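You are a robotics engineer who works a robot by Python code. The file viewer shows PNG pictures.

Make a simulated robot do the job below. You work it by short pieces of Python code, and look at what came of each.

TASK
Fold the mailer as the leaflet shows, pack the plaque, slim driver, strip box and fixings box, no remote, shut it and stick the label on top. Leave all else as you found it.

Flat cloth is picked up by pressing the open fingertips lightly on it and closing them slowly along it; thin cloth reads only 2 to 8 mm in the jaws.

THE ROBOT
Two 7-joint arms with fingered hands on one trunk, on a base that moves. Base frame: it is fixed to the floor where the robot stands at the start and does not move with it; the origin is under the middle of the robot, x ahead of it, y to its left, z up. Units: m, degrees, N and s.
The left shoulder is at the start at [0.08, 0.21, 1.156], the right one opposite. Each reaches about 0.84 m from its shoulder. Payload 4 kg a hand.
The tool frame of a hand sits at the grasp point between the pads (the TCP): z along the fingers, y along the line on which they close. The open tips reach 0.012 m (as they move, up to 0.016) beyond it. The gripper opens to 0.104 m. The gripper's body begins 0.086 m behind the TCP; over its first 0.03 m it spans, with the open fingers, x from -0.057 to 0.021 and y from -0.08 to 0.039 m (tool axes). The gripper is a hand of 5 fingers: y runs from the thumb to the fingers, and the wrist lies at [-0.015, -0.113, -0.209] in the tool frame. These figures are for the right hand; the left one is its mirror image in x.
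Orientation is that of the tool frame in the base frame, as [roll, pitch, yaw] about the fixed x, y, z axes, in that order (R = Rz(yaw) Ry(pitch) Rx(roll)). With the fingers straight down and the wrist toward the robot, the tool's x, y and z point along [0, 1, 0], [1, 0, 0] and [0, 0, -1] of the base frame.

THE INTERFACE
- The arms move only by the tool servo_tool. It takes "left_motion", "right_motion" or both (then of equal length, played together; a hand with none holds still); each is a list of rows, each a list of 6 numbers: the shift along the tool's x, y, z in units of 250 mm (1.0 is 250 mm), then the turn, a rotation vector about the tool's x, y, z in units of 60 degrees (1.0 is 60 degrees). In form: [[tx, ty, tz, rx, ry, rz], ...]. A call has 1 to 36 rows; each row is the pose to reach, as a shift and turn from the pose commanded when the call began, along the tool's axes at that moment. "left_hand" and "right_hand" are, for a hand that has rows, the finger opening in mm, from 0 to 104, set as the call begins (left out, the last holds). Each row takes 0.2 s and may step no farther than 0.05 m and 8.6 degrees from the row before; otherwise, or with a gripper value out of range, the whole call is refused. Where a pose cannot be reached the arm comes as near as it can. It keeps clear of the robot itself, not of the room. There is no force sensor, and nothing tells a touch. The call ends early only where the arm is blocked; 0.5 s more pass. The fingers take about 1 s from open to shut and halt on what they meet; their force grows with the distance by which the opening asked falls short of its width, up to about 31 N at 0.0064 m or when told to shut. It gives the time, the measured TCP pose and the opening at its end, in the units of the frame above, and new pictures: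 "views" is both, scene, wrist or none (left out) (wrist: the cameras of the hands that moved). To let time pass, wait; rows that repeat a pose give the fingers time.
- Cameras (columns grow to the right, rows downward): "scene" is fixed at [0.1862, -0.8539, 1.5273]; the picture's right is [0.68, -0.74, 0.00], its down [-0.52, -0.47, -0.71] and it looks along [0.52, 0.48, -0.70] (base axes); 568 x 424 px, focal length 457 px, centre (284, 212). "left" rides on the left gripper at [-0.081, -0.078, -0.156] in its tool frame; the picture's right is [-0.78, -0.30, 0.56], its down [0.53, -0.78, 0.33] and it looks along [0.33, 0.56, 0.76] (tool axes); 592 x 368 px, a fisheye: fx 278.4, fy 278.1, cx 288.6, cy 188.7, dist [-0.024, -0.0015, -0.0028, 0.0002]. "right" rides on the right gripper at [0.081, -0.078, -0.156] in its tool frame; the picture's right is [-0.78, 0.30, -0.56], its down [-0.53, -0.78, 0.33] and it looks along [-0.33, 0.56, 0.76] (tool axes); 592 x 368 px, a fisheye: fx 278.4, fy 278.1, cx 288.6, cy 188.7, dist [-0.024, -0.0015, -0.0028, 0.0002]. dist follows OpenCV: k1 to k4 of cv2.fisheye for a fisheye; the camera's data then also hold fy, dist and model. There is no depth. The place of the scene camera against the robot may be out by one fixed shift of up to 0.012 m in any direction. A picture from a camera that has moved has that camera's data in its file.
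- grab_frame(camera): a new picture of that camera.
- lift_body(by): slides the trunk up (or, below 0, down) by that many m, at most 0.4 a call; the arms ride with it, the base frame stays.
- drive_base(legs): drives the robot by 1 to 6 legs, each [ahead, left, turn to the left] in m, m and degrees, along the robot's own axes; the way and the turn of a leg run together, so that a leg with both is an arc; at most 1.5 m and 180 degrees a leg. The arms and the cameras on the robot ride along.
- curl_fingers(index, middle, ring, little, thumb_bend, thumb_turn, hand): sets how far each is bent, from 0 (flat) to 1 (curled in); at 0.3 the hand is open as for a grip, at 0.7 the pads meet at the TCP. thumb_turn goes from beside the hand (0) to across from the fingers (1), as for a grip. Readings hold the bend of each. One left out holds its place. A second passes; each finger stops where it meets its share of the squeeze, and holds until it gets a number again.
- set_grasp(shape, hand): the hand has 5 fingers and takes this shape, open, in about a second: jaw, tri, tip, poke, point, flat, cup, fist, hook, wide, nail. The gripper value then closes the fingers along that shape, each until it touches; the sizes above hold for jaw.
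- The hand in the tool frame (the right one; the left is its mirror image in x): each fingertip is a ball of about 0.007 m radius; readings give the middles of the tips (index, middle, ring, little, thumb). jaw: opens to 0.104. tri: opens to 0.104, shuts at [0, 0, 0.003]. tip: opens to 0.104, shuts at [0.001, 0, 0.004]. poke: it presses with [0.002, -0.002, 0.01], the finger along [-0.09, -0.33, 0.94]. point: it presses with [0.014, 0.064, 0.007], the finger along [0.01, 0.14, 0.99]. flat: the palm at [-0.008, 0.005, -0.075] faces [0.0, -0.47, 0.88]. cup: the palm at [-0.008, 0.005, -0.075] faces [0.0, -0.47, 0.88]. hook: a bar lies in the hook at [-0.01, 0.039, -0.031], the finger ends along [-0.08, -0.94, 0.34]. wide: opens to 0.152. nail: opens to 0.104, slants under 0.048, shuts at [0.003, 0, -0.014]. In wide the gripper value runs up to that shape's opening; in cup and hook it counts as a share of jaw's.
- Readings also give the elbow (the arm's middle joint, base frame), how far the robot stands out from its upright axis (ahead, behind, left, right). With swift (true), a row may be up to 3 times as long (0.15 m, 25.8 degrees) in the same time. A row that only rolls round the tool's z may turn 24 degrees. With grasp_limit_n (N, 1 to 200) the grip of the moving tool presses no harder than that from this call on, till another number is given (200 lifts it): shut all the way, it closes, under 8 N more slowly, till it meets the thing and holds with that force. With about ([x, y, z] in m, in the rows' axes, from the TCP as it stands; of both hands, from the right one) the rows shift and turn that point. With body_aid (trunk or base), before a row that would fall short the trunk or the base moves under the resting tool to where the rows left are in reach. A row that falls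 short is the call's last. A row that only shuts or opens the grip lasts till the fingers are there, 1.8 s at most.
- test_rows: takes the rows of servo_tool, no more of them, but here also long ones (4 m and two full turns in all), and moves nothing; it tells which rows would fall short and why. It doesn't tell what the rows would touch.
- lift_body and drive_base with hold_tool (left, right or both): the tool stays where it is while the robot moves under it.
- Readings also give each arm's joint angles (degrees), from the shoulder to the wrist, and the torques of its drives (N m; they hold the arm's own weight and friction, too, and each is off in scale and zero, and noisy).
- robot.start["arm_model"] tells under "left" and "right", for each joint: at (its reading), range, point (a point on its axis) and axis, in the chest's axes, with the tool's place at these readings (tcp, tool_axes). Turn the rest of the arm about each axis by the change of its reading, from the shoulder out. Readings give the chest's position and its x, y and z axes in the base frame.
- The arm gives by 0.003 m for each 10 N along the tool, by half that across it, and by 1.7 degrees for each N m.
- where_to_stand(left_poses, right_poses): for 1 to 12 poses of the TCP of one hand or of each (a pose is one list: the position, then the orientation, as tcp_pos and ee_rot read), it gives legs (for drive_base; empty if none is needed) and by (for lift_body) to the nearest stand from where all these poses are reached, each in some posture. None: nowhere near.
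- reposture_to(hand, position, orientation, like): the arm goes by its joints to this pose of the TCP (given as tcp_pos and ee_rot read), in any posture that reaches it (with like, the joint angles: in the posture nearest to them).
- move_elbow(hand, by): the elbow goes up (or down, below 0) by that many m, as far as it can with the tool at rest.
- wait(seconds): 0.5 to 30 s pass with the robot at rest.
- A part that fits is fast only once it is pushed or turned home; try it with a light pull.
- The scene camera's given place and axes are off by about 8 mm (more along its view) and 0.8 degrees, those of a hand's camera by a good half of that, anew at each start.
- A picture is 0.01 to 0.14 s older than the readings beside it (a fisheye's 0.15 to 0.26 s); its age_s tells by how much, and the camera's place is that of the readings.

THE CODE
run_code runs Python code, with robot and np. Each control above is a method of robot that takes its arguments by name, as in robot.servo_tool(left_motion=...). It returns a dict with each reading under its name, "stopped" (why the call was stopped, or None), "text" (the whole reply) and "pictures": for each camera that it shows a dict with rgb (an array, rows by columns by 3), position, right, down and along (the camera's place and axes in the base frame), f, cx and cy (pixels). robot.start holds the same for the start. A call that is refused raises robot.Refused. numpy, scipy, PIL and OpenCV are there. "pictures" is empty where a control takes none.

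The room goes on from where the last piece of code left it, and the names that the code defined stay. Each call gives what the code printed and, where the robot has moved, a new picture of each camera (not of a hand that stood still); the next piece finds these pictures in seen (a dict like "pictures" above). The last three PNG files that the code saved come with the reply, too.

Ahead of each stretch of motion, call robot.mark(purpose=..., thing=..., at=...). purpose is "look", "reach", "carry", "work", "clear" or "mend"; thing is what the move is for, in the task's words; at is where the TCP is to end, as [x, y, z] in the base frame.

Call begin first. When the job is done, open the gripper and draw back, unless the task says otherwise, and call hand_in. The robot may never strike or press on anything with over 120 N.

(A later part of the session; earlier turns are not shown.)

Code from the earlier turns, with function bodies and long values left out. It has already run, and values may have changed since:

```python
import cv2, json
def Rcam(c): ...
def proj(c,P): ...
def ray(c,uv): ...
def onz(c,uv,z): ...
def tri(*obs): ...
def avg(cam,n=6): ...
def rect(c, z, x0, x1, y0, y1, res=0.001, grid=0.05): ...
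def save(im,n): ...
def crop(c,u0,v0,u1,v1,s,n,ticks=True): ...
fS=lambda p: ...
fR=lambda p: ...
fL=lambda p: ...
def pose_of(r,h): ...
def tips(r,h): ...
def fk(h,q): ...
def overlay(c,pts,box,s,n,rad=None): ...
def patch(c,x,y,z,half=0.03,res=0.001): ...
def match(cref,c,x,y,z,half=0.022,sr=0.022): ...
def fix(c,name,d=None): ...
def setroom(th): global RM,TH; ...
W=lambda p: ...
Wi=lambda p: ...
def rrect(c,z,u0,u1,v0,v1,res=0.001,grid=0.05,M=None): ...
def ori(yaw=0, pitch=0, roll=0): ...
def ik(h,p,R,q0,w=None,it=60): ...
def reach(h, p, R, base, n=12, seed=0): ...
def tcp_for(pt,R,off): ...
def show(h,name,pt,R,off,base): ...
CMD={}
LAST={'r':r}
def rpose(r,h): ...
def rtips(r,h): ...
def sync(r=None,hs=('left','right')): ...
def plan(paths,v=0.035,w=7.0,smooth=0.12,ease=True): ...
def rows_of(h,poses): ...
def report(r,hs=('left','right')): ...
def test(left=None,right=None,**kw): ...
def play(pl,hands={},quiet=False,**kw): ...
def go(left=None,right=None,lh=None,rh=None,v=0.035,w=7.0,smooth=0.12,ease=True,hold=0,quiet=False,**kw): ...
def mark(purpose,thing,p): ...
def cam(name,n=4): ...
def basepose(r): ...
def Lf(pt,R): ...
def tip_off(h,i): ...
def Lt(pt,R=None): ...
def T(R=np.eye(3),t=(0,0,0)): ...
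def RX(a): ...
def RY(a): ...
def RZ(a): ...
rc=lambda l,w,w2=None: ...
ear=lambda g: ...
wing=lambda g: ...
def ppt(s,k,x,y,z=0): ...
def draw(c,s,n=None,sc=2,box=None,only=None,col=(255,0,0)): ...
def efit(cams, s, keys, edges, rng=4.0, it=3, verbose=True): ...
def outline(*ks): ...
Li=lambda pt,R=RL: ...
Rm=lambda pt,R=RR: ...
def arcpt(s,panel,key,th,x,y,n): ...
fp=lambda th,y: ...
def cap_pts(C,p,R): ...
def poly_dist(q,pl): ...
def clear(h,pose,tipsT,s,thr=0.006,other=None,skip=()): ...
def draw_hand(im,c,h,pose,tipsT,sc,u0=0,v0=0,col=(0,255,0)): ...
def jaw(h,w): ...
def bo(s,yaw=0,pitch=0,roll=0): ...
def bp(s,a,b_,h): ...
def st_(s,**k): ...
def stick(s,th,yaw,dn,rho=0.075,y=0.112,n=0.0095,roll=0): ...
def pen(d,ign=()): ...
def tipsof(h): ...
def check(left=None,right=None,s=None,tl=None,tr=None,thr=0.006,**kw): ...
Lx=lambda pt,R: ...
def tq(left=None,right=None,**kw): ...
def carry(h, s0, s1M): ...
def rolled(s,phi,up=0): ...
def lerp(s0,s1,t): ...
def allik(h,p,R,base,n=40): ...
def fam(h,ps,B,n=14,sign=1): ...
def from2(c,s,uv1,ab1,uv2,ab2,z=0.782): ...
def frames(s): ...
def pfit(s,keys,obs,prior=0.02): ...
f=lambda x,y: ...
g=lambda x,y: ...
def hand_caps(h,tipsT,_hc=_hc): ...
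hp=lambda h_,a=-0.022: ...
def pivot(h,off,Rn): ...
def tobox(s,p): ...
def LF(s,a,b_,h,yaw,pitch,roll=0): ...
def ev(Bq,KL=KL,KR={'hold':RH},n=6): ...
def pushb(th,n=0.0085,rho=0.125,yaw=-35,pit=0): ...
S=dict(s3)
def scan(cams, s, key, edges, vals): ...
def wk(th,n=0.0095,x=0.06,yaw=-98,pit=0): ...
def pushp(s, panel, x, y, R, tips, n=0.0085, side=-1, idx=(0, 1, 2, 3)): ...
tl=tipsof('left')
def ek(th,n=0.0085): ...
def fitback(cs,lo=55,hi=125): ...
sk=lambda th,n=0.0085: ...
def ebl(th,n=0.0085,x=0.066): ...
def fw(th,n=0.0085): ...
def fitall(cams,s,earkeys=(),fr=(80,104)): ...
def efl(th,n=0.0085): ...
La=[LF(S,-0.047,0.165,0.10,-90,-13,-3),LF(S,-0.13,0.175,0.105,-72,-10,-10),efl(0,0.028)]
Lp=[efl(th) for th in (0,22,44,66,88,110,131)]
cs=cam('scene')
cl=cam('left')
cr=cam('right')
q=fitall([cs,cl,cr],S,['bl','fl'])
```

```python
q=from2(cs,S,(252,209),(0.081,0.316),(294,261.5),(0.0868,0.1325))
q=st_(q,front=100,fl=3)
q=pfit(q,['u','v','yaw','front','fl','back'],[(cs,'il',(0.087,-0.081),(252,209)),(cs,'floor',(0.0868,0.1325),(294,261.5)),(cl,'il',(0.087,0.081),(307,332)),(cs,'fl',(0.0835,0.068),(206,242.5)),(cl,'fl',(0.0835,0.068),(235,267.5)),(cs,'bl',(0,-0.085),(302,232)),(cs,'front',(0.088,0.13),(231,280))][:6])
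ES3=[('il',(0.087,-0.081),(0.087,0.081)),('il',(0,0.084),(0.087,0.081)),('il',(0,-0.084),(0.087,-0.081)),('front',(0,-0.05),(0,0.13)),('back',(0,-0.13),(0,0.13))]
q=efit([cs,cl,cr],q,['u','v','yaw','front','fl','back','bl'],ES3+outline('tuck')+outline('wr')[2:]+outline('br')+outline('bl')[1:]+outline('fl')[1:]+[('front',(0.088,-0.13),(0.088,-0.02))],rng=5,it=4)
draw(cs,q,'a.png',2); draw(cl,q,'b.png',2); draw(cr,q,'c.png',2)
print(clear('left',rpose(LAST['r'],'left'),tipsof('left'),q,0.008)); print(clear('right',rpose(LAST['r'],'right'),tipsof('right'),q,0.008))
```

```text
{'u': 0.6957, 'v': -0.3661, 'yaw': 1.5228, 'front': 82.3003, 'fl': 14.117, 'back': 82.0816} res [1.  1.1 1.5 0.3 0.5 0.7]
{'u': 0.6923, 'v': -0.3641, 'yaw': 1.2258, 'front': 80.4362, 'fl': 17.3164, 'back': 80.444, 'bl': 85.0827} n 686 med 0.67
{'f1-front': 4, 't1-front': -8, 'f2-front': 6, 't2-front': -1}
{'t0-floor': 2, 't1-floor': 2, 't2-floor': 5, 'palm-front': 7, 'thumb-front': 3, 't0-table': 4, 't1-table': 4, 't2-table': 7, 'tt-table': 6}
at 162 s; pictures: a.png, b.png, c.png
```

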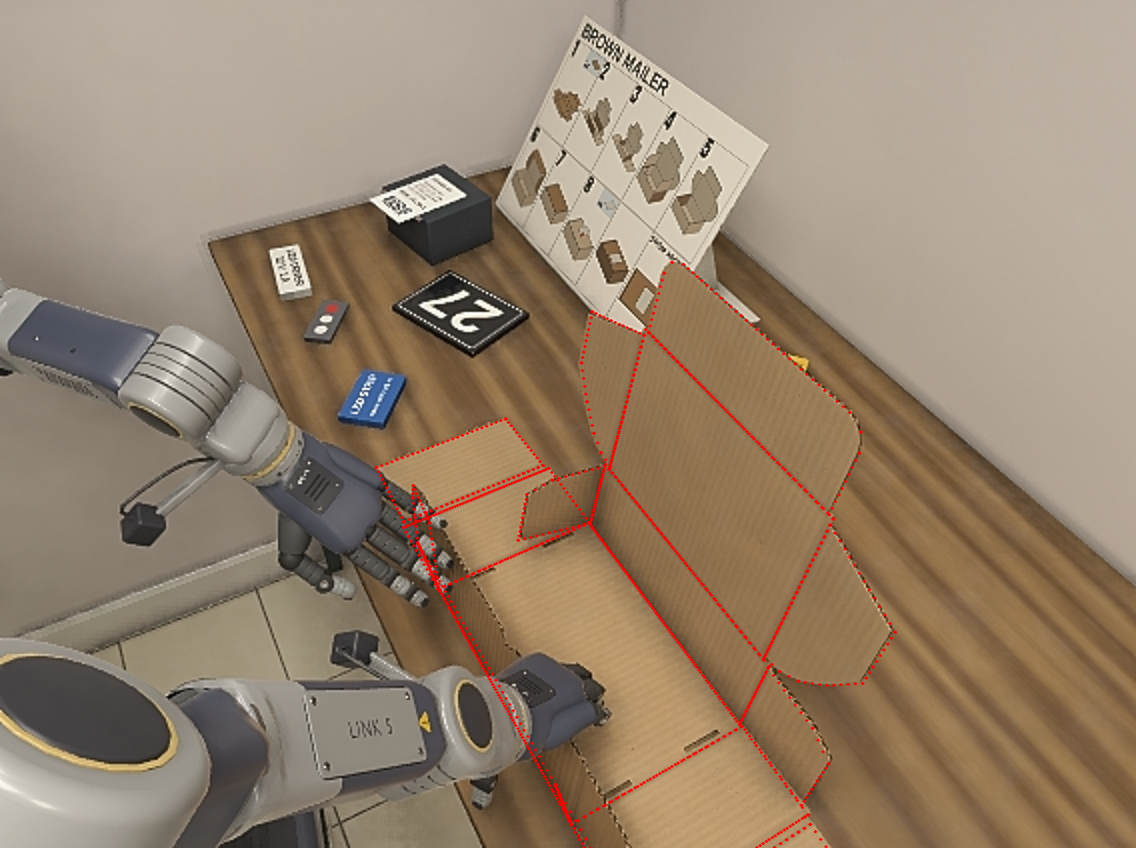

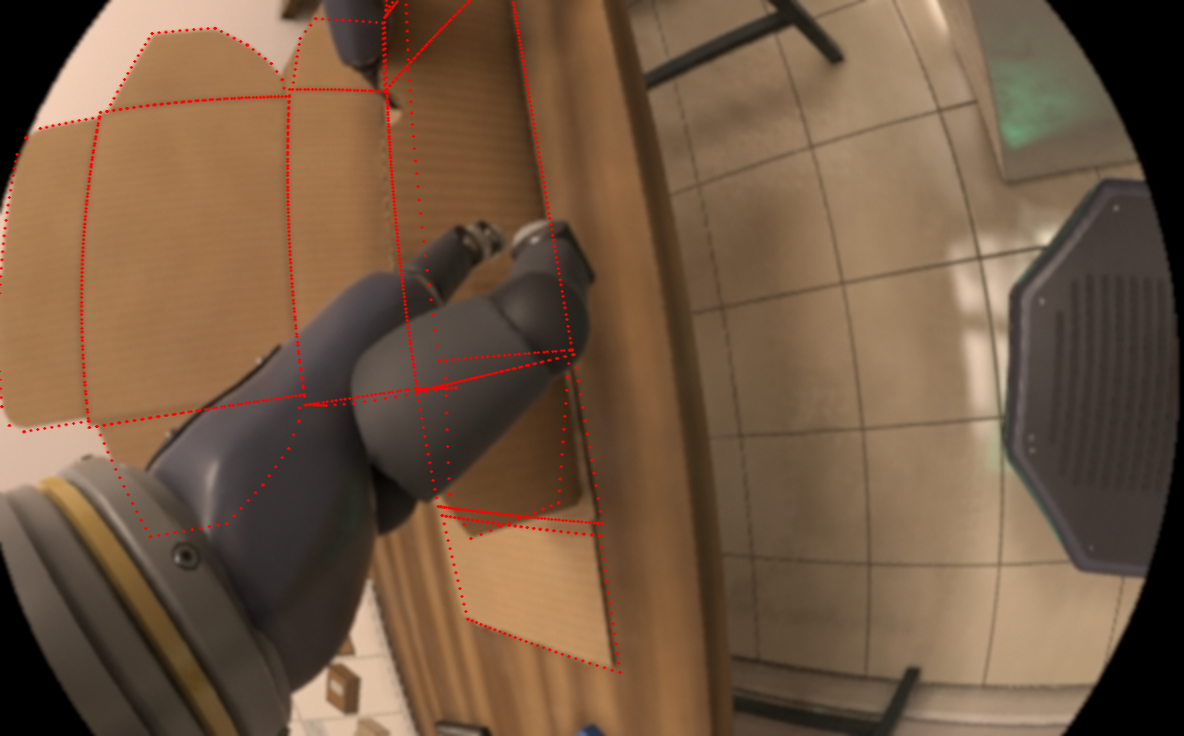

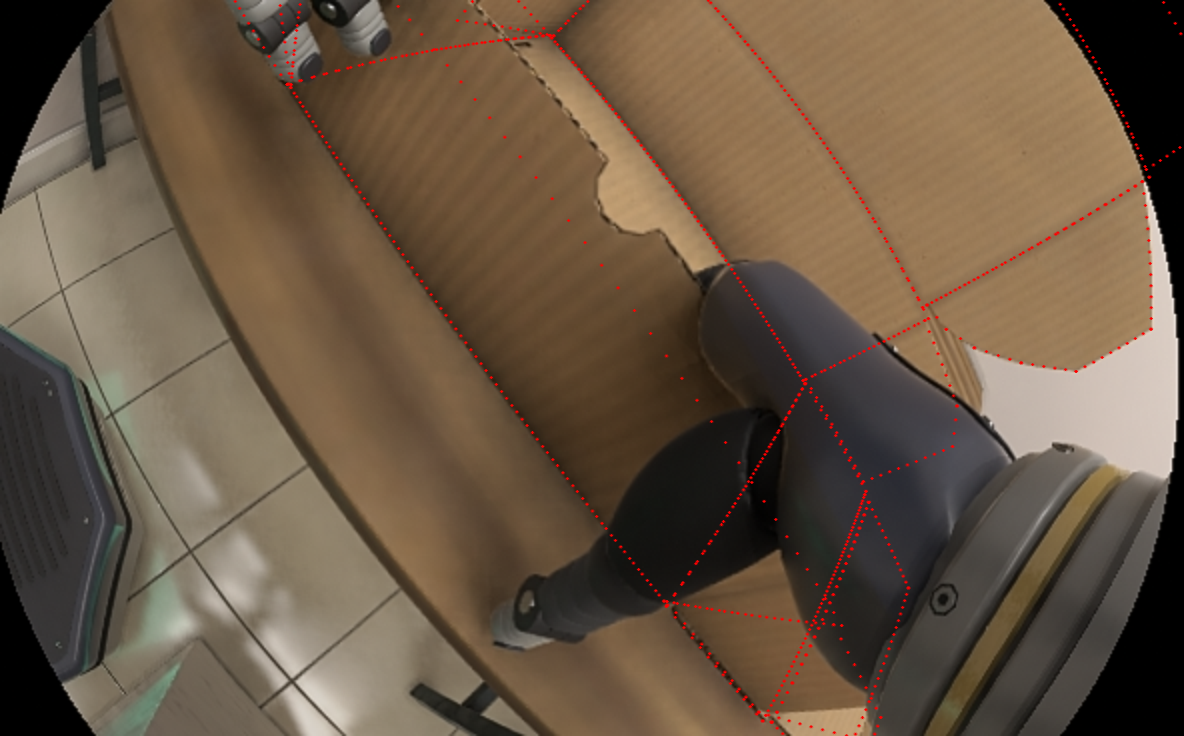

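```python
q=st_(q,front=95,fl=3)
EFT=[('front',(0.088,-0.13),(0.088,-0.02)),('front',(0.088,0.02),(0.088,0.13))]
q['front']=scan([cs,cr],q,'front',EFT,np.arange(85,110,0.5))
q=efit([cs,cl,cr],q,['u','v','yaw','front','fl','back','bl'],ES3+outline('tuck')+outline('wr')[2:]+outline('br')+outline('bl')[1:]+outline('fl')[:3]+EFT,rng=4,it=4)
draw(cs,q,'a.png',2); draw(cl,q,'b.png',2); draw(cr,q,'c.png',2)
print(clear('left',rpose(LAST['r'],'left'),tipsof('left'),q,0.008)); print(clear('right',rpose(LAST['r'],'right'),tipsof('right'),q,0.008))
for h in ('left','right'):
    p,R=rpose(LAST['r'],h); print(h,tobox(q,p).round(4),[tobox(q,p+R@t).round(4) for t in tipsof(h)])
```

```text
front [(97.5, 12.34), (98.0, 12.03), (98.5, 11.85), (99.0, 11.41)] median 6.26
{'u': 0.6923, 'v': -0.3644, 'yaw': 1.2305, 'front': 98.4333, 'fl': 3.3489, 'back': 80.4254, 'bl': 85.1474} n 748 med 0.54
{'t2-front': 0, 't3-front': 5, 't3-fl': 7}
{'t0-floor': 2, 't1-floor': 2, 't2-floor': 5, 'palm-front': -8, 'f0-front': -4, 't0-table': 4, 't1-table': 4, 't2-table': 7, 'tt-table': 6}
left [-0.1539  0.1795  0.0704] [array([-0.12  ,  0.0862,  0.064 ]), array([-0.0956,  0.0886,  0.0641]), array([-0.0854,  0.1052,  0.0753]), array([-0.0788,  0.1297,  0.0997]), array([-0.1754,  0.1076,  0.0912])]
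right [-0.0923 -0.061   0.0143] [array([-0.0448, -0.0334,  0.0093]), array([-0.0414, -0.0514,  0.009 ]), array([-0.0312, -0.0639,  0.0125]), array([-0.0266, -0.0789,  0.0307]), array([-0.1436, -0.083 ,  0.0126])]
at 162 s; pictures: a.png, b.png, c.png
```

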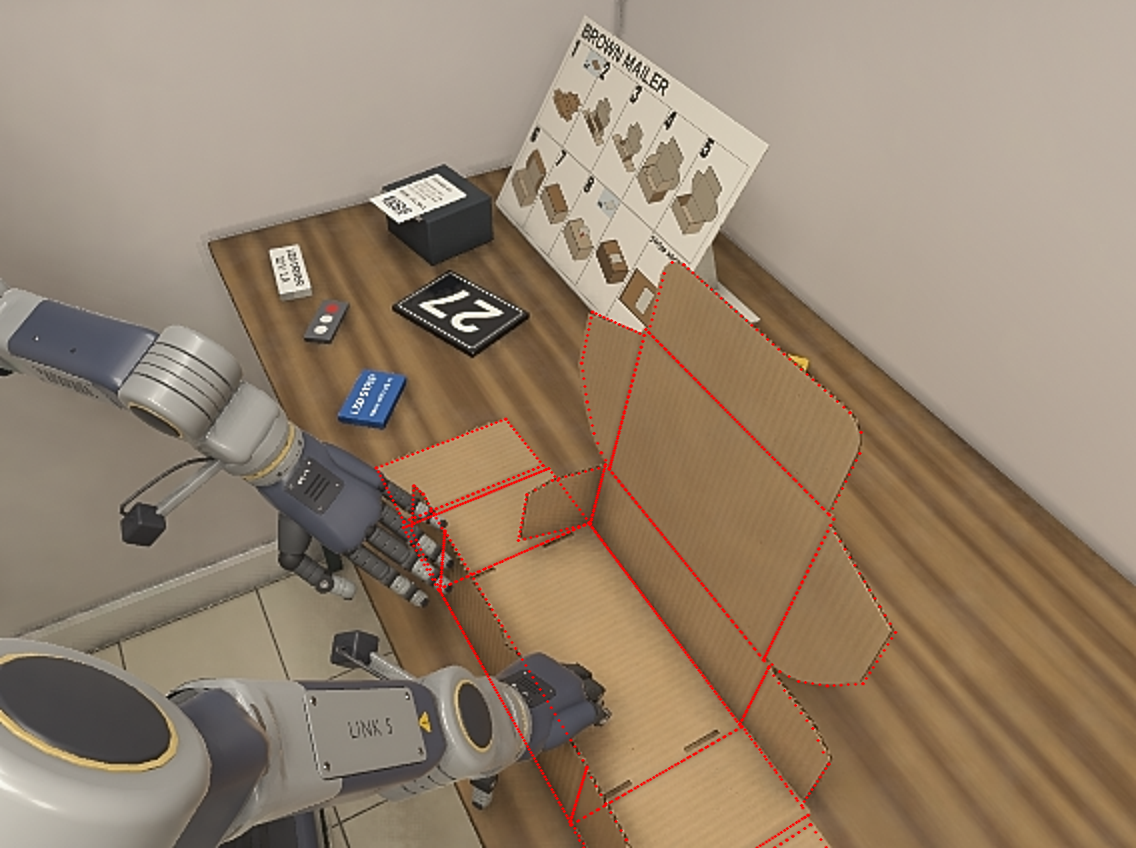

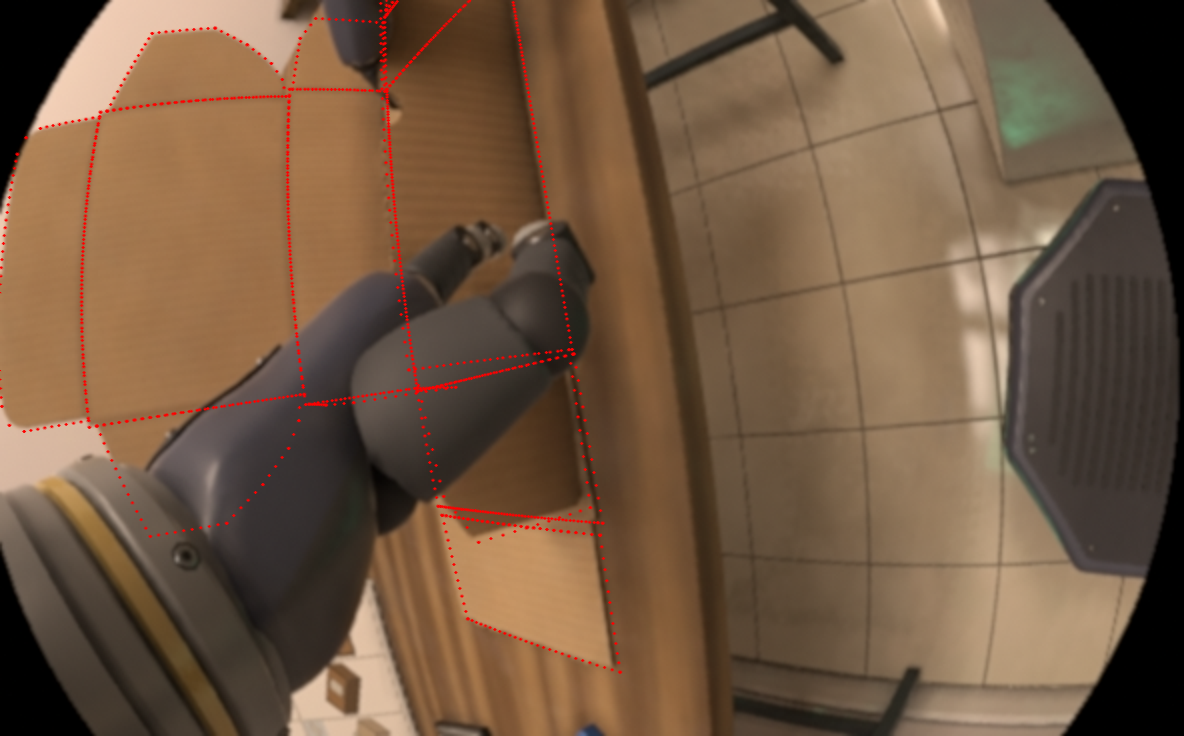

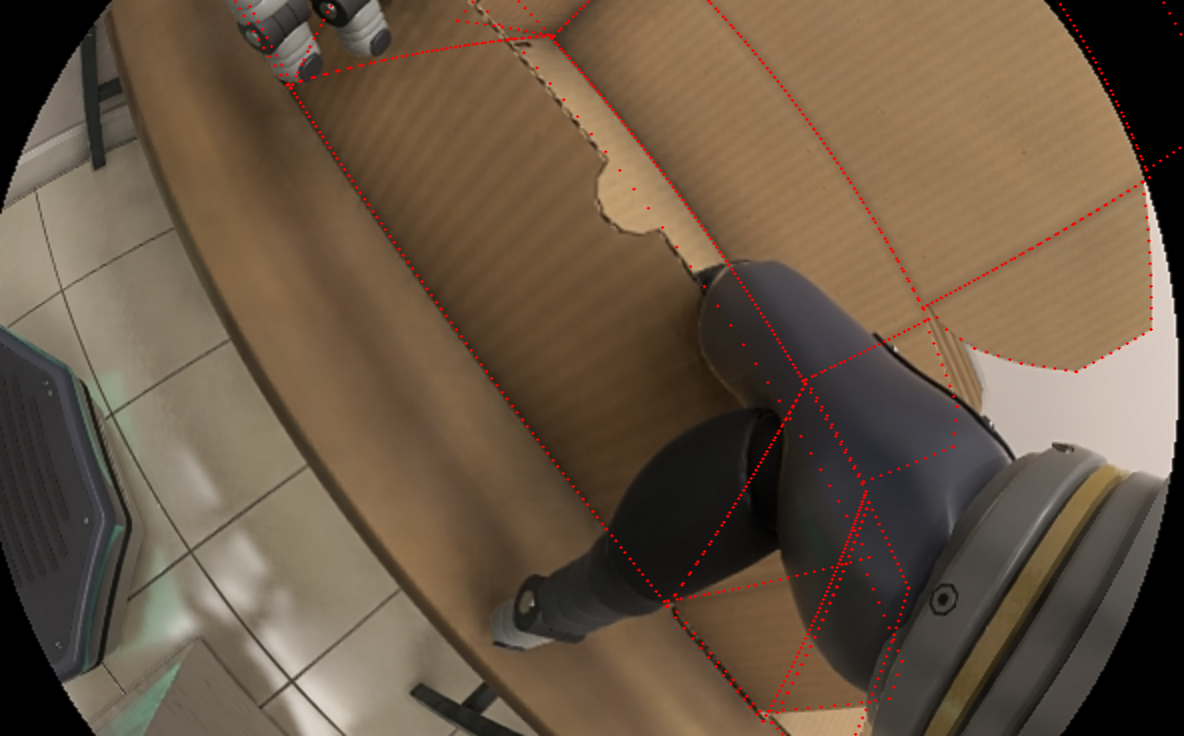

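```python
S0=dict(S); S=dict(q); S.update(fl=5)
ST=st_(S,u=0.652,v=-0.345,yaw=25,front=90,fl=0)
Rg=[(bp(S,-0.090,-0.058,0.045),bo(S,22,-1)),(bp(S,-0.082,-0.012,0.048),bo(S,8,0))]
def efl(th,n=0.0085,s=None): 
    s=s or S
    yaw=np.interp(th,[0,45,90,132],[-64,-70,-84,-88]); h=np.interp(th,[0,45,90,132],[0.024,0.026,0.052,0.062]); roll=np.interp(th,[0,30,80,115],[-15,-12,6,22])
    return pushp(st_(s,fl=th),'fl',np.interp(th,[60,100],[0.066,0.058]),h,bo(s,yaw,np.interp(th,[60,120],[-10,-16]),roll),tl,n)
Lb=[efl(70,s=ST),efl(0,0.04,s=ST)]
check(Lb,Rg,S)
Rt=[(bp(ST,-0.082,-0.012,0.049),bo(ST,8,0))]
print(tq(None,Rg+Rt)[1])
```

```text
left 9 {'t2-front': (5, 0), 't3-fl': (5, 0)}
right 9 {'t0-floor': (0, 0), 't1-floor': (-1, 0), 't2-floor': (3, 0), 'palm-front': (-11, 0), 'f0-front': (-6, 0), 't0-table': (2, 0), 't1-table': (1, 0), 't2-table': (5, 0), 'tt-table': (5, 0)}
9 rows: every row is in reach
left fingertips at the last pose, as now bent (base frame): [[0.314, -0.41, 0.814], [0.335, -0.407, 0.801], [0.345, -0.389, 0.799], [0.358, -0.356, 0.807], [0.274, -0.379, 0.856]]
right fingertips at the last pose, as now bent (base frame): [[0.509, -0.56, 0.827], [0.502, -0.576, 0.827], [0.503, -0.592, 0.831], [0.498, -0.607, 0.848], [0.398, -0.547, 0.828]]
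every row is in reach
at 162 s; pictures: scene
```

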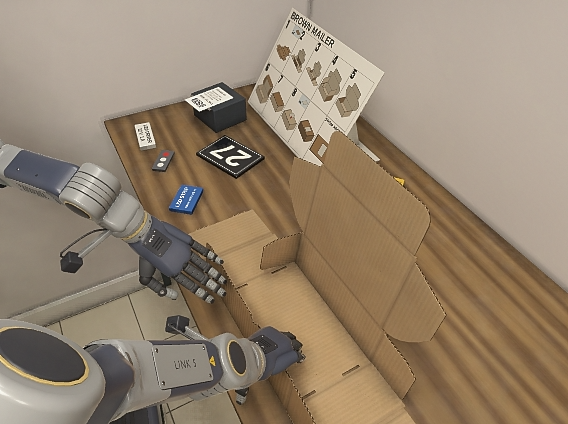

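```python
mark('mend','mailer front wall',Rg[-1][0])
r=go(Lb,Rg,rh=70,v=0.03)
r=go(None,[Rg[-1]],rh=0,grasp_limit_n=200)
print(np.round(tipsof('right'),4))
def fitpose(s,cams,keys=('u','v','yaw','front','back'),rng=5):
    E=ES3+outline('tuck')+outline('wr')[2:]+outline('br')+EFT
    return efit(cams,s,list(keys),E,rng=rng,it=4)
cs=cam('scene'); cl=cam('left'); cr=cam('right')
q=fitpose(S,[cs,cr])
draw(cs,q,'a.png',2); draw(cr,q,'c.png',2)
```

```text
t 164.3 stopped: None
  left tcp [ 0.3589 -0.2153  0.804 ] err mm [-0.1  1.   0.8] rot [ 0.1  0.  -0.1] w 0.0507 elb [0.23 0.17 1.02] q [-51.7, -13.2, -7.1, 98.2, -3.5, -54.6, 33.8] tq [0.35, 2.4, -0.9, 4.48, -0.19, 0.59, -0.02]
  right tcp [ 0.6111 -0.3777  0.8301] err mm [0.5 0.5 0.1] rot [ 0.  -0.1 -0.2] w 0.0698 elb [ 0.31 -0.58  1.2 ] q [54.4, 65.1, -124.7, 86.1, 25.1, -28.7, 57.6] tq [0.15, 9.88, 3.82, 2.39, -0.3, 0.57, 0.0]
t 167.4 stopped: None
  left tcp [ 0.3591 -0.2157  0.8043] err mm [0.1 0.6 1.1] rot [ 0.1  0.1 -0.1] w 0.0509 elb [0.23 0.17 1.02] q [-51.7, -13.2, -7.1, 98.2, -3.4, -54.6, 33.7] tq [0.49, 2.11, -0.57, 4.48, -0.18, 0.64, -0.08]
  right tcp [ 0.6112 -0.3789  0.8305] err mm [ 0.6 -0.7  0.5] rot [ 0.  -0.1 -0.2] w 0.0 elb [ 0.31 -0.58  1.2 ] q [54.5, 65.2, -124.8, 86.2, 25.1, -28.7, 57.6] tq [0.71, 9.09, 4.09, 2.58, -0.43, 0.46, 0.06]
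[[ 0.0083  0.0044  0.0054]
 [-0.0114  0.0022  0.0028]
 [-0.0261  0.0008  0.0012]
 [-0.0432  0.0421 -0.0126]
 [ 0.0012 -0.009   0.0027]]
{'u': 0.6917, 'v': -0.3643, 'yaw': 0.6637, 'front': 93.5199, 'back': 80.4689} n 522 med 0.48
at 167 s; pictures: scene, right, left, a.png, c.png
```

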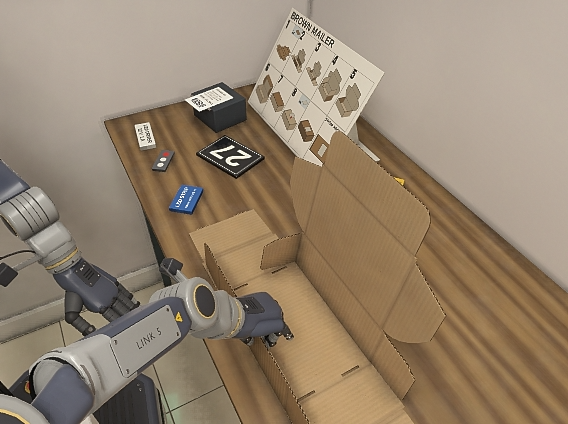

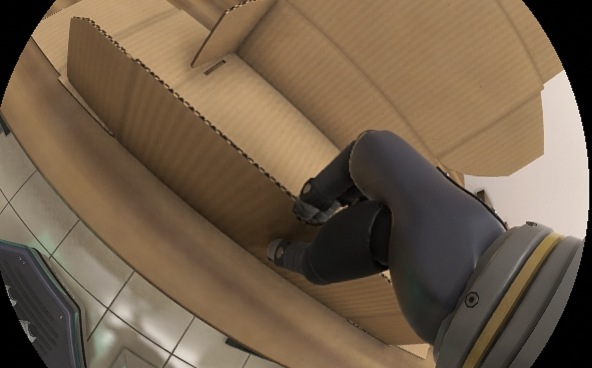

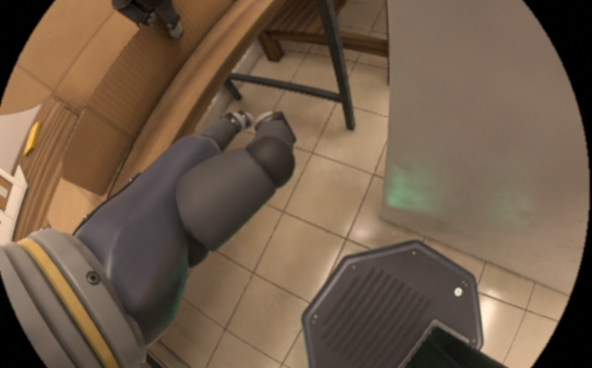

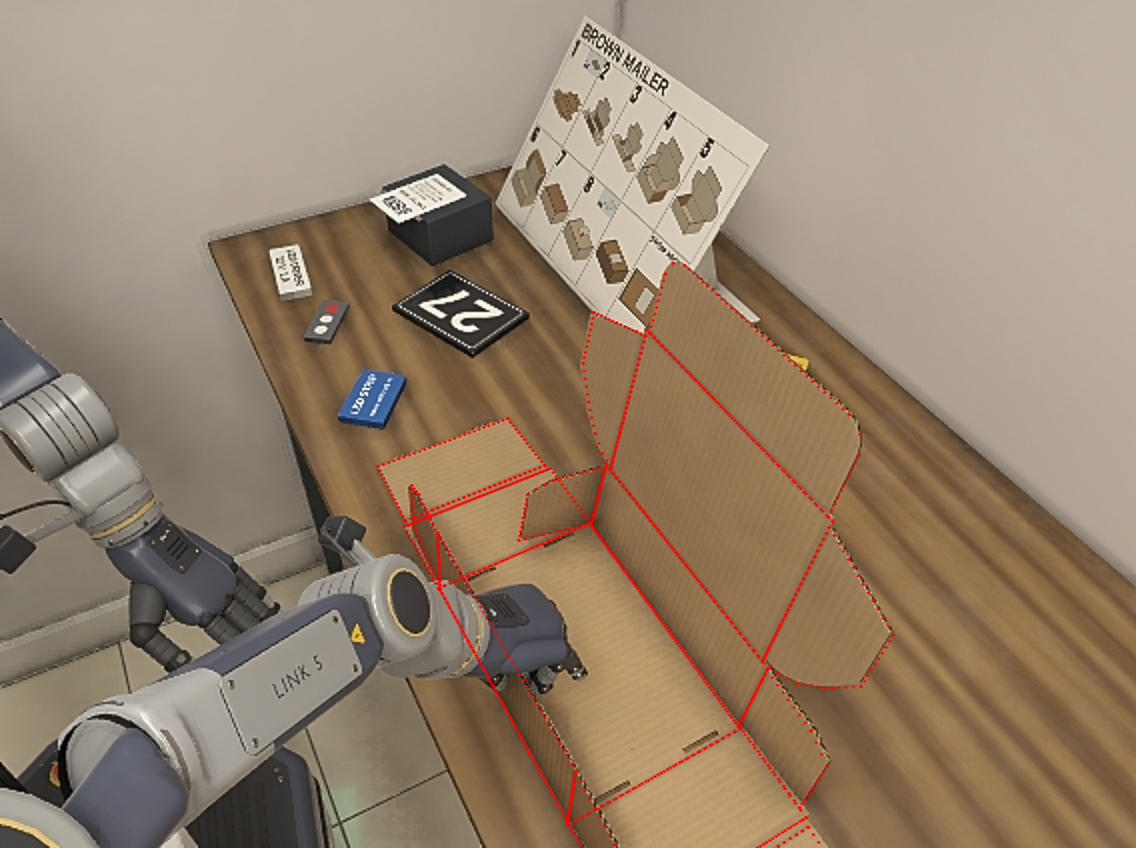

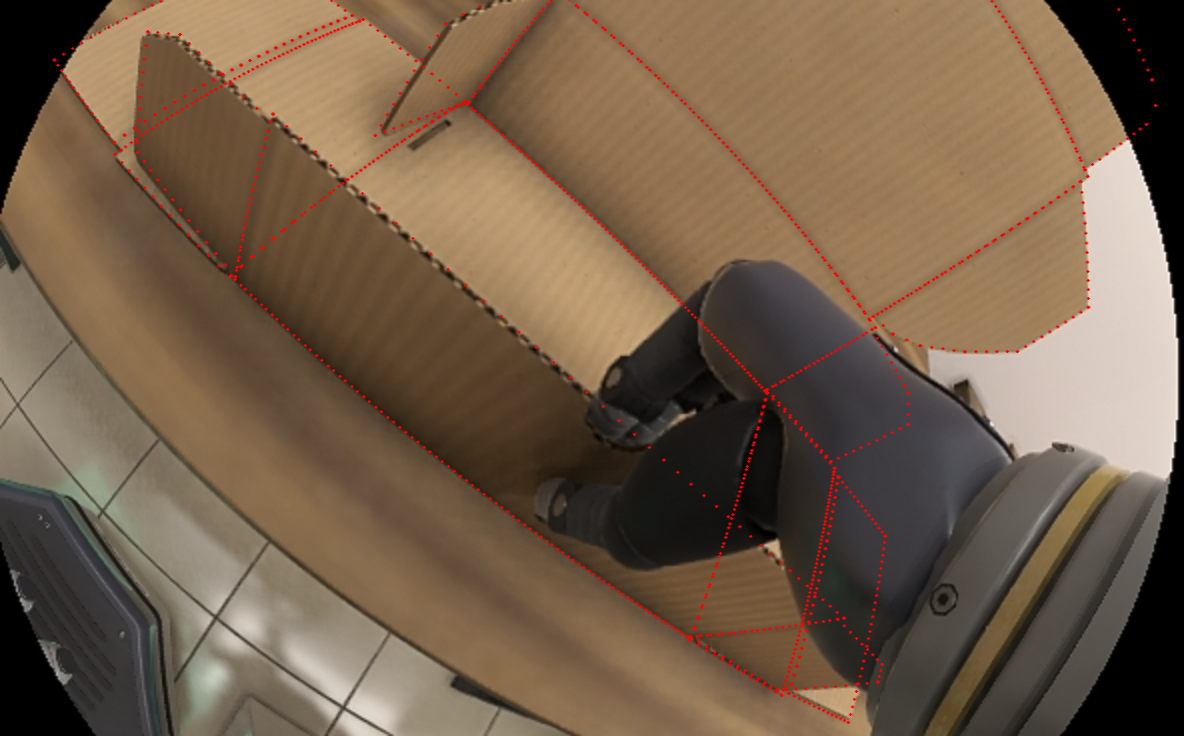

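```python
S.update({k:q[k] for k in ('u','v','yaw','front','back')})
Rt=[(bp(ST,-0.082,-0.0135,0.049),bo(ST,12,0))]
print(tq(None,Rt)[1])
mark('mend','mailer',Rt[-1][0])
r=go(None,Rt,v=0.008,w=4)
cs=cam('scene'); cr=cam('right'); cl=cam('left')
def gscan(cams,s,yaws):
    # the blank turned about the pinch: try yaws
    best=None; p0=rpose(LAST['r'],'right')[0]
    for y in yaws:
        s2=st_(s,yaw=y,u=0,v=0); d=p0-bp(s2,PIN[0],PIN[1],0); s2.update(u=d[0],v=d[1])
        sc=score(cams,s2,ES3+outline('tuck')+outline('wr')[2:]+outline('br'))
        if best is None or sc>best[0]: best=(sc,s2)
    return best[1]
def score(cams,s,edges):
    F=frames(s); P=[];D=[]
    for k,a,b_ in edges:
        a=np.array(a);b_=np.array(b_); m=max(3,int(np.linalg.norm(b_-a)/0.004)); q=np.linspace(a,b_,m+2)[1:-1]
        P.append((np.c_[q,np.zeros(m),np.ones(m)]@F[k].T)[:,:3]); D.append(np.tile(F[k][:3,:2]@(b_-a)/np.linalg.norm(b_-a),(m,1)))
    P=np.vstack(P);D=np.vstack(D); sc=0
    for c in cams:
        if 'gx' not in c:
            g=cv2.GaussianBlur(c['rgb'].astype(np.float32),(0,0),1.2); c['gx']=cv2.Sobel(g,cv2.CV_32F,1,0)/8; c['gy']=cv2.Sobel(g,cv2.CV_32F,0,1)/8
        uv=proj(c,W(P)); t=proj(c,W(P+0.001*D))-uv; t/=np.linalg.norm(t,axis=1)[:,None]+1e-9
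        X=uv.astype(np.float32)[None]; a=cv2.remap(c['gx'],X[...,0],X[...,1],cv2.INTER_LINEAR)[0]; b_=cv2.remap(c['gy'],X[...,0],X[...,1],cv2.INTER_LINEAR)[0]
        sc+=np.minimum(np.linalg.norm(-a*t[:,1:2]+b_*t[:,0:1],axis=1),10).mean()
    return sc
PIN=tobox(S,Rg[-1][0])[:2]
q=gscan([cs],S,np.arange(8,34,0.5)); q=fitpose(q,[cs,cr])
draw(cs,q,'a.png',2); draw(cr,q,'c.png',2)
```

```text
every row is in reach
t 169.5 stopped: None
  left tcp [ 0.3591 -0.2158  0.8044] err mm [0.1 0.5 1.2] rot [ 0.1  0.1 -0.1] w 0.0509 elb [0.23 0.17 1.02] q [-51.7, -13.2, -7.1, 98.3, -3.4, -54.6, 33.7] tq [0.43, 2.04, -0.65, 4.44, -0.18, 0.68, -0.07]
  right tcp [ 0.5845 -0.3904  0.8312] err mm [1.1 1.5 0.2] rot [ 0.1  0.2 -0.3] w 0.0 elb [ 0.36 -0.57  1.29] q [45.0, 82.5, -145.2, 81.7, 36.5, 4.0, 47.9] tq [-0.06, 11.71, 2.85, 0.8, 0.05, 0.53, 0.03]
{'u': 0.6555, 'v': -0.3473, 'yaw': 22.3619, 'front': 94.8247, 'back': 80.3538} n 527 med 0.46
at 170 s; pictures: scene, right, a.png, c.png
```

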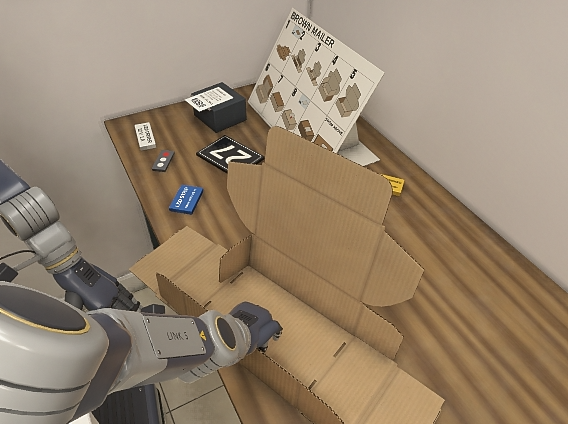

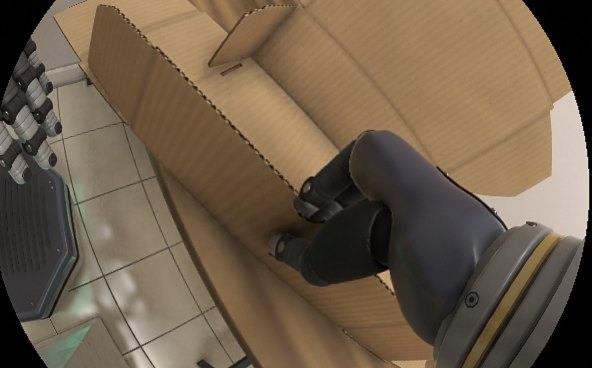

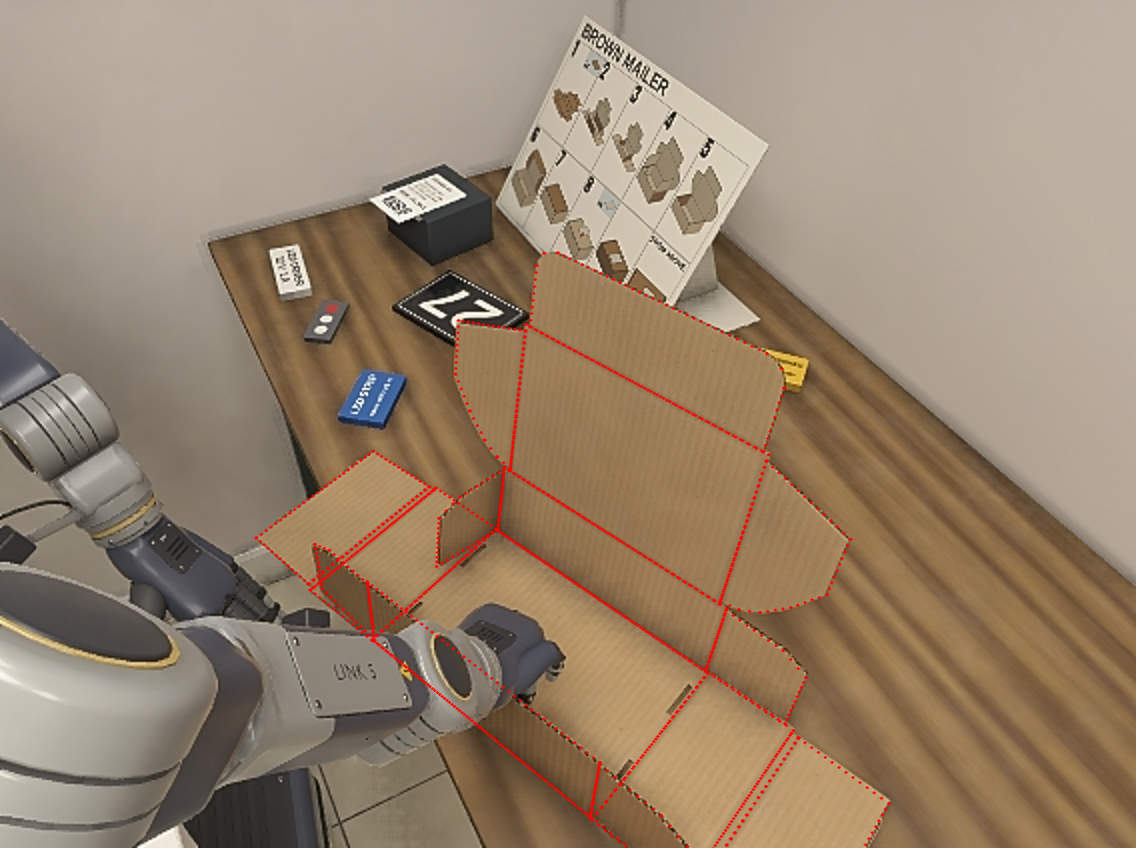

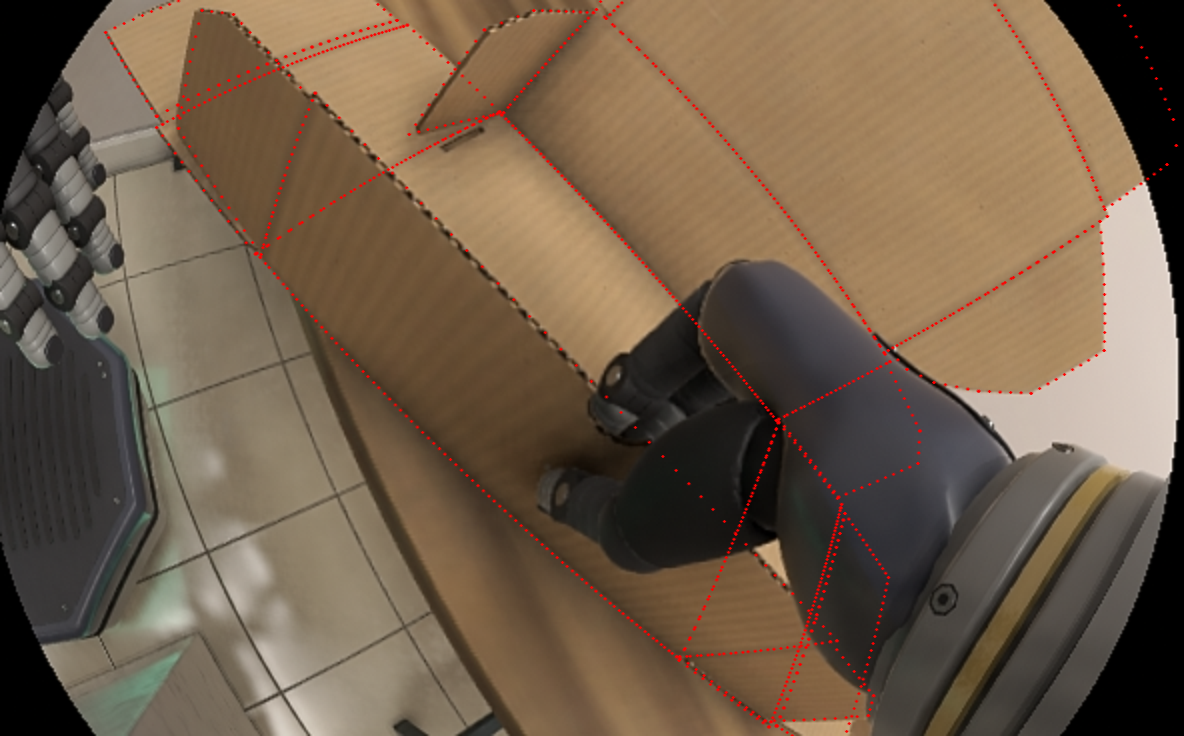

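```python
S.update({k:q[k] for k in ('u','v','yaw','front','back')})
t0=tobox(S,CMD['right'][0]); print(t0)
Rp=[(bp(S,t0[0]-0.002,t0[1],t0[2]-0.007),bo(S,12,0.8)),(bp(S,t0[0]-0.010,t0[1],t0[2]-0.012),bo(S,9,2))]
print(tq(None,Rp)[1])
mark('work','mailer (hold down)',Rp[-1][0])
r=go(None,Rp,v=0.004)
cs=cam('scene'); cr=cam('right'); cl=cam('left')
q=fitpose(st_(S,front=90),[cs,cr],keys=('u','v','yaw','front','back'))
print(np.round(tipsof('right'),4), tobox(q,rpose(r,'right')[0]))
draw(cs,q,'a.png',2); draw(cr,q,'c.png',2)
```

```text
[-0.0836 -0.0138  0.049 ]
every row is in reach
t 171.2 stopped: None
  left tcp [ 0.3584 -0.2152  0.8043] err mm [-0.6  1.1  1.1] rot [ 0.1  0.  -0. ] w 0.0509 elb [0.23 0.17 1.02] q [-51.6, -13.1, -7.0, 98.1, -3.2, -54.6, 33.5] tq [0.49, 2.13, -0.66, 4.61, -0.19, 0.61, -0.06]
  right tcp [ 0.576  -0.3941  0.8299] err mm [ 1.8  1.6 10.9] rot [ 0.2 -0.7  0.1] w 0.0 elb [ 0.32 -0.59  1.26] q [53.7, 76.6, -139.2, 84.0, 33.2, -1.4, 43.9] tq [-0.07, 5.74, -2.86, 0.49, 0.02, -1.06, -0.02]
{'u': 0.654, 'v': -0.3484, 'yaw': 22.1954, 'front': 90.9858, 'back': 80.7437} n 501 med 0.49
[[ 0.0065  0.0026  0.0037]
 [-0.012   0.0015  0.0032]
 [-0.0275 -0.0021 -0.0012]
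 [-0.0419  0.038  -0.0123]
 [ 0.001  -0.0091  0.0029]] [-0.0896 -0.0129  0.0479]
at 171 s; pictures: scene, right, a.png, c.png
```

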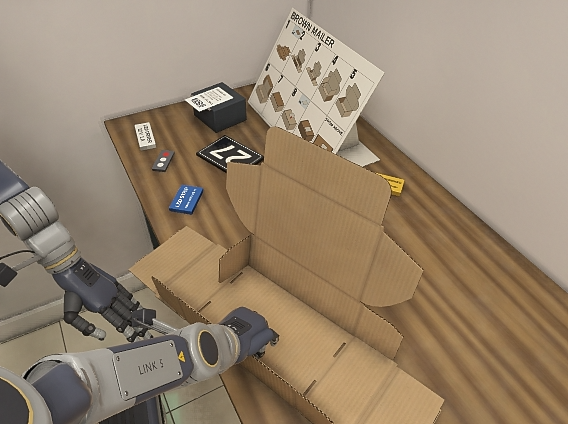

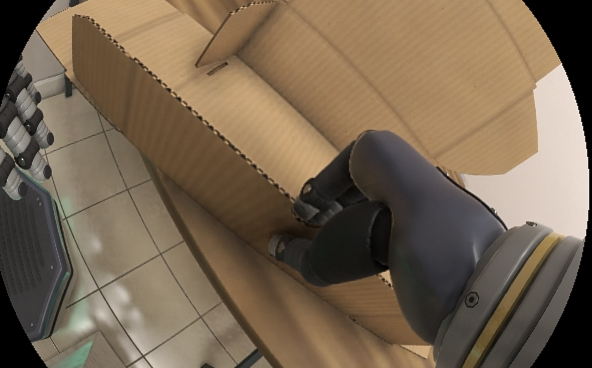

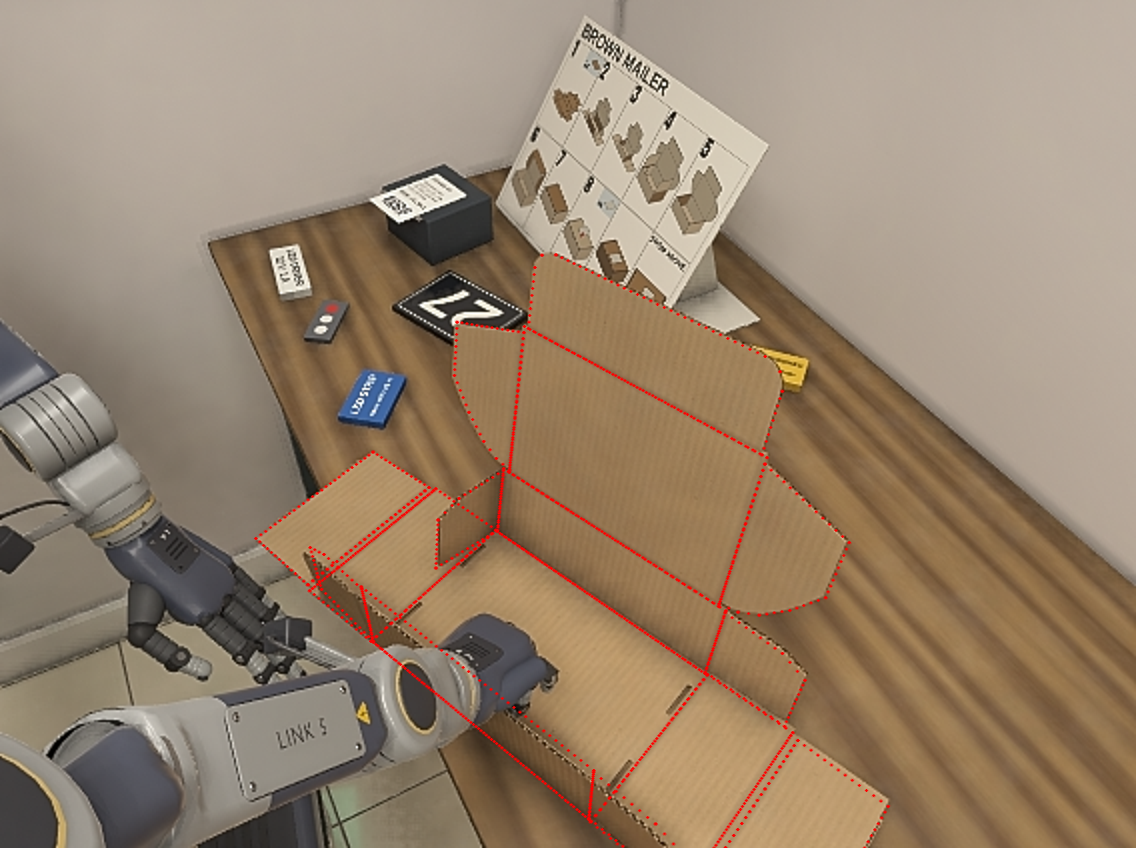

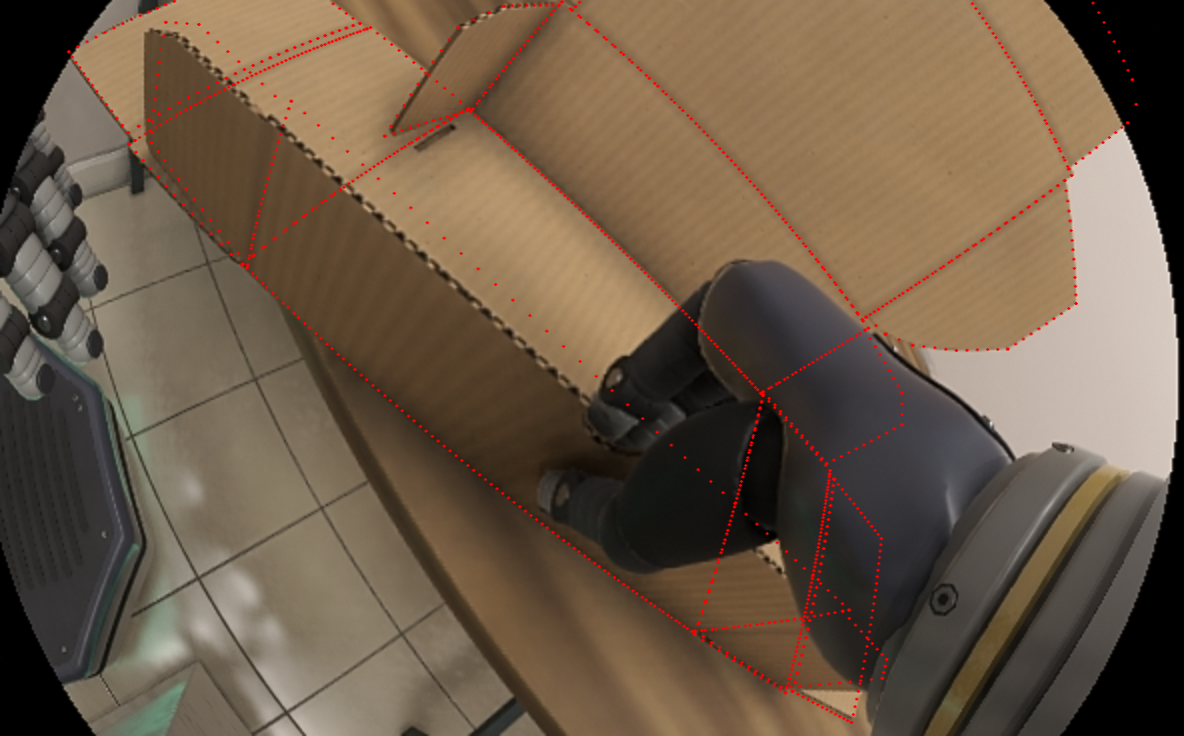

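```python
q['front']=scan([cs,cr],q,'front',EFT,np.arange(80,95,0.5))
S.update({k:q[k] for k in ('u','v','yaw','front','back')})
Lp=[efl(4,0.018)]+[efl(th) for th in (8,28,50)]
check(Lp[:1],None,S); print(tq(Lp+[efl(th) for th in (70,90,110,131)])[1])
mark('work','mailer front-left ear',efl(131)[0])
r=go(Lp,v=[0.025,0.015,0.018,0.018])
cs=cam('scene'); cr=cam('right'); cl=cam('left')
q=fitpose(S,[cs,cr]); q['fl']=scan([cs,cr],q,'fl',outline('fl'),np.arange(0,70,1.))
draw(cs,q,'a.png',2); draw(cr,q,'c.png',2)
```

```text
front [(86.0, 19.61), (85.5, 17.83), (85.0, 16.21), (86.5, 15.86)] median 7.48
left 2 {}
2 rows: every row is in reach
left fingertips at the last pose, as now bent (base frame): [[0.346, -0.401, 0.813], [0.367, -0.399, 0.8], [0.384, -0.382, 0.8], [0.393, -0.35, 0.806], [0.308, -0.368, 0.855]]
every row is in reach
t 173.2 stopped: None
  left tcp [ 0.4584 -0.1386  0.8127] err mm [0.6 0.  1.5] rot [-0.2  0.4 -0.2] w 0.0506 elb [0.23 0.16 1.02] q [-46.9, -12.2, 11.5, 100.7, 9.7, -62.4, -4.6] tq [0.88, 2.28, -0.08, 4.44, -0.16, 0.72, 0.02]
  right tcp [ 0.5761 -0.3941  0.8299] err mm [ 1.9  1.6 10.9] rot [ 0.2 -0.7  0.1] w 0.0 elb [ 0.32 -0.59  1.26] q [53.7, 76.6, -139.3, 84.0, 33.2, -1.3, 43.9] tq [0.01, 5.35, -2.42, 0.36, -0.03, -1.07, -0.02]
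{'u': 0.6541, 'v': -0.3485, 'yaw': 22.3512, 'front': 85.7878, 'back': 80.7639} n 509 med 0.47
fl [(49.0, 21.29), (46.0, 20.6), (26.0, 20.24), (50.0, 19.98)] median 14.97
at 173 s; pictures: scene, left, a.png, c.png
```

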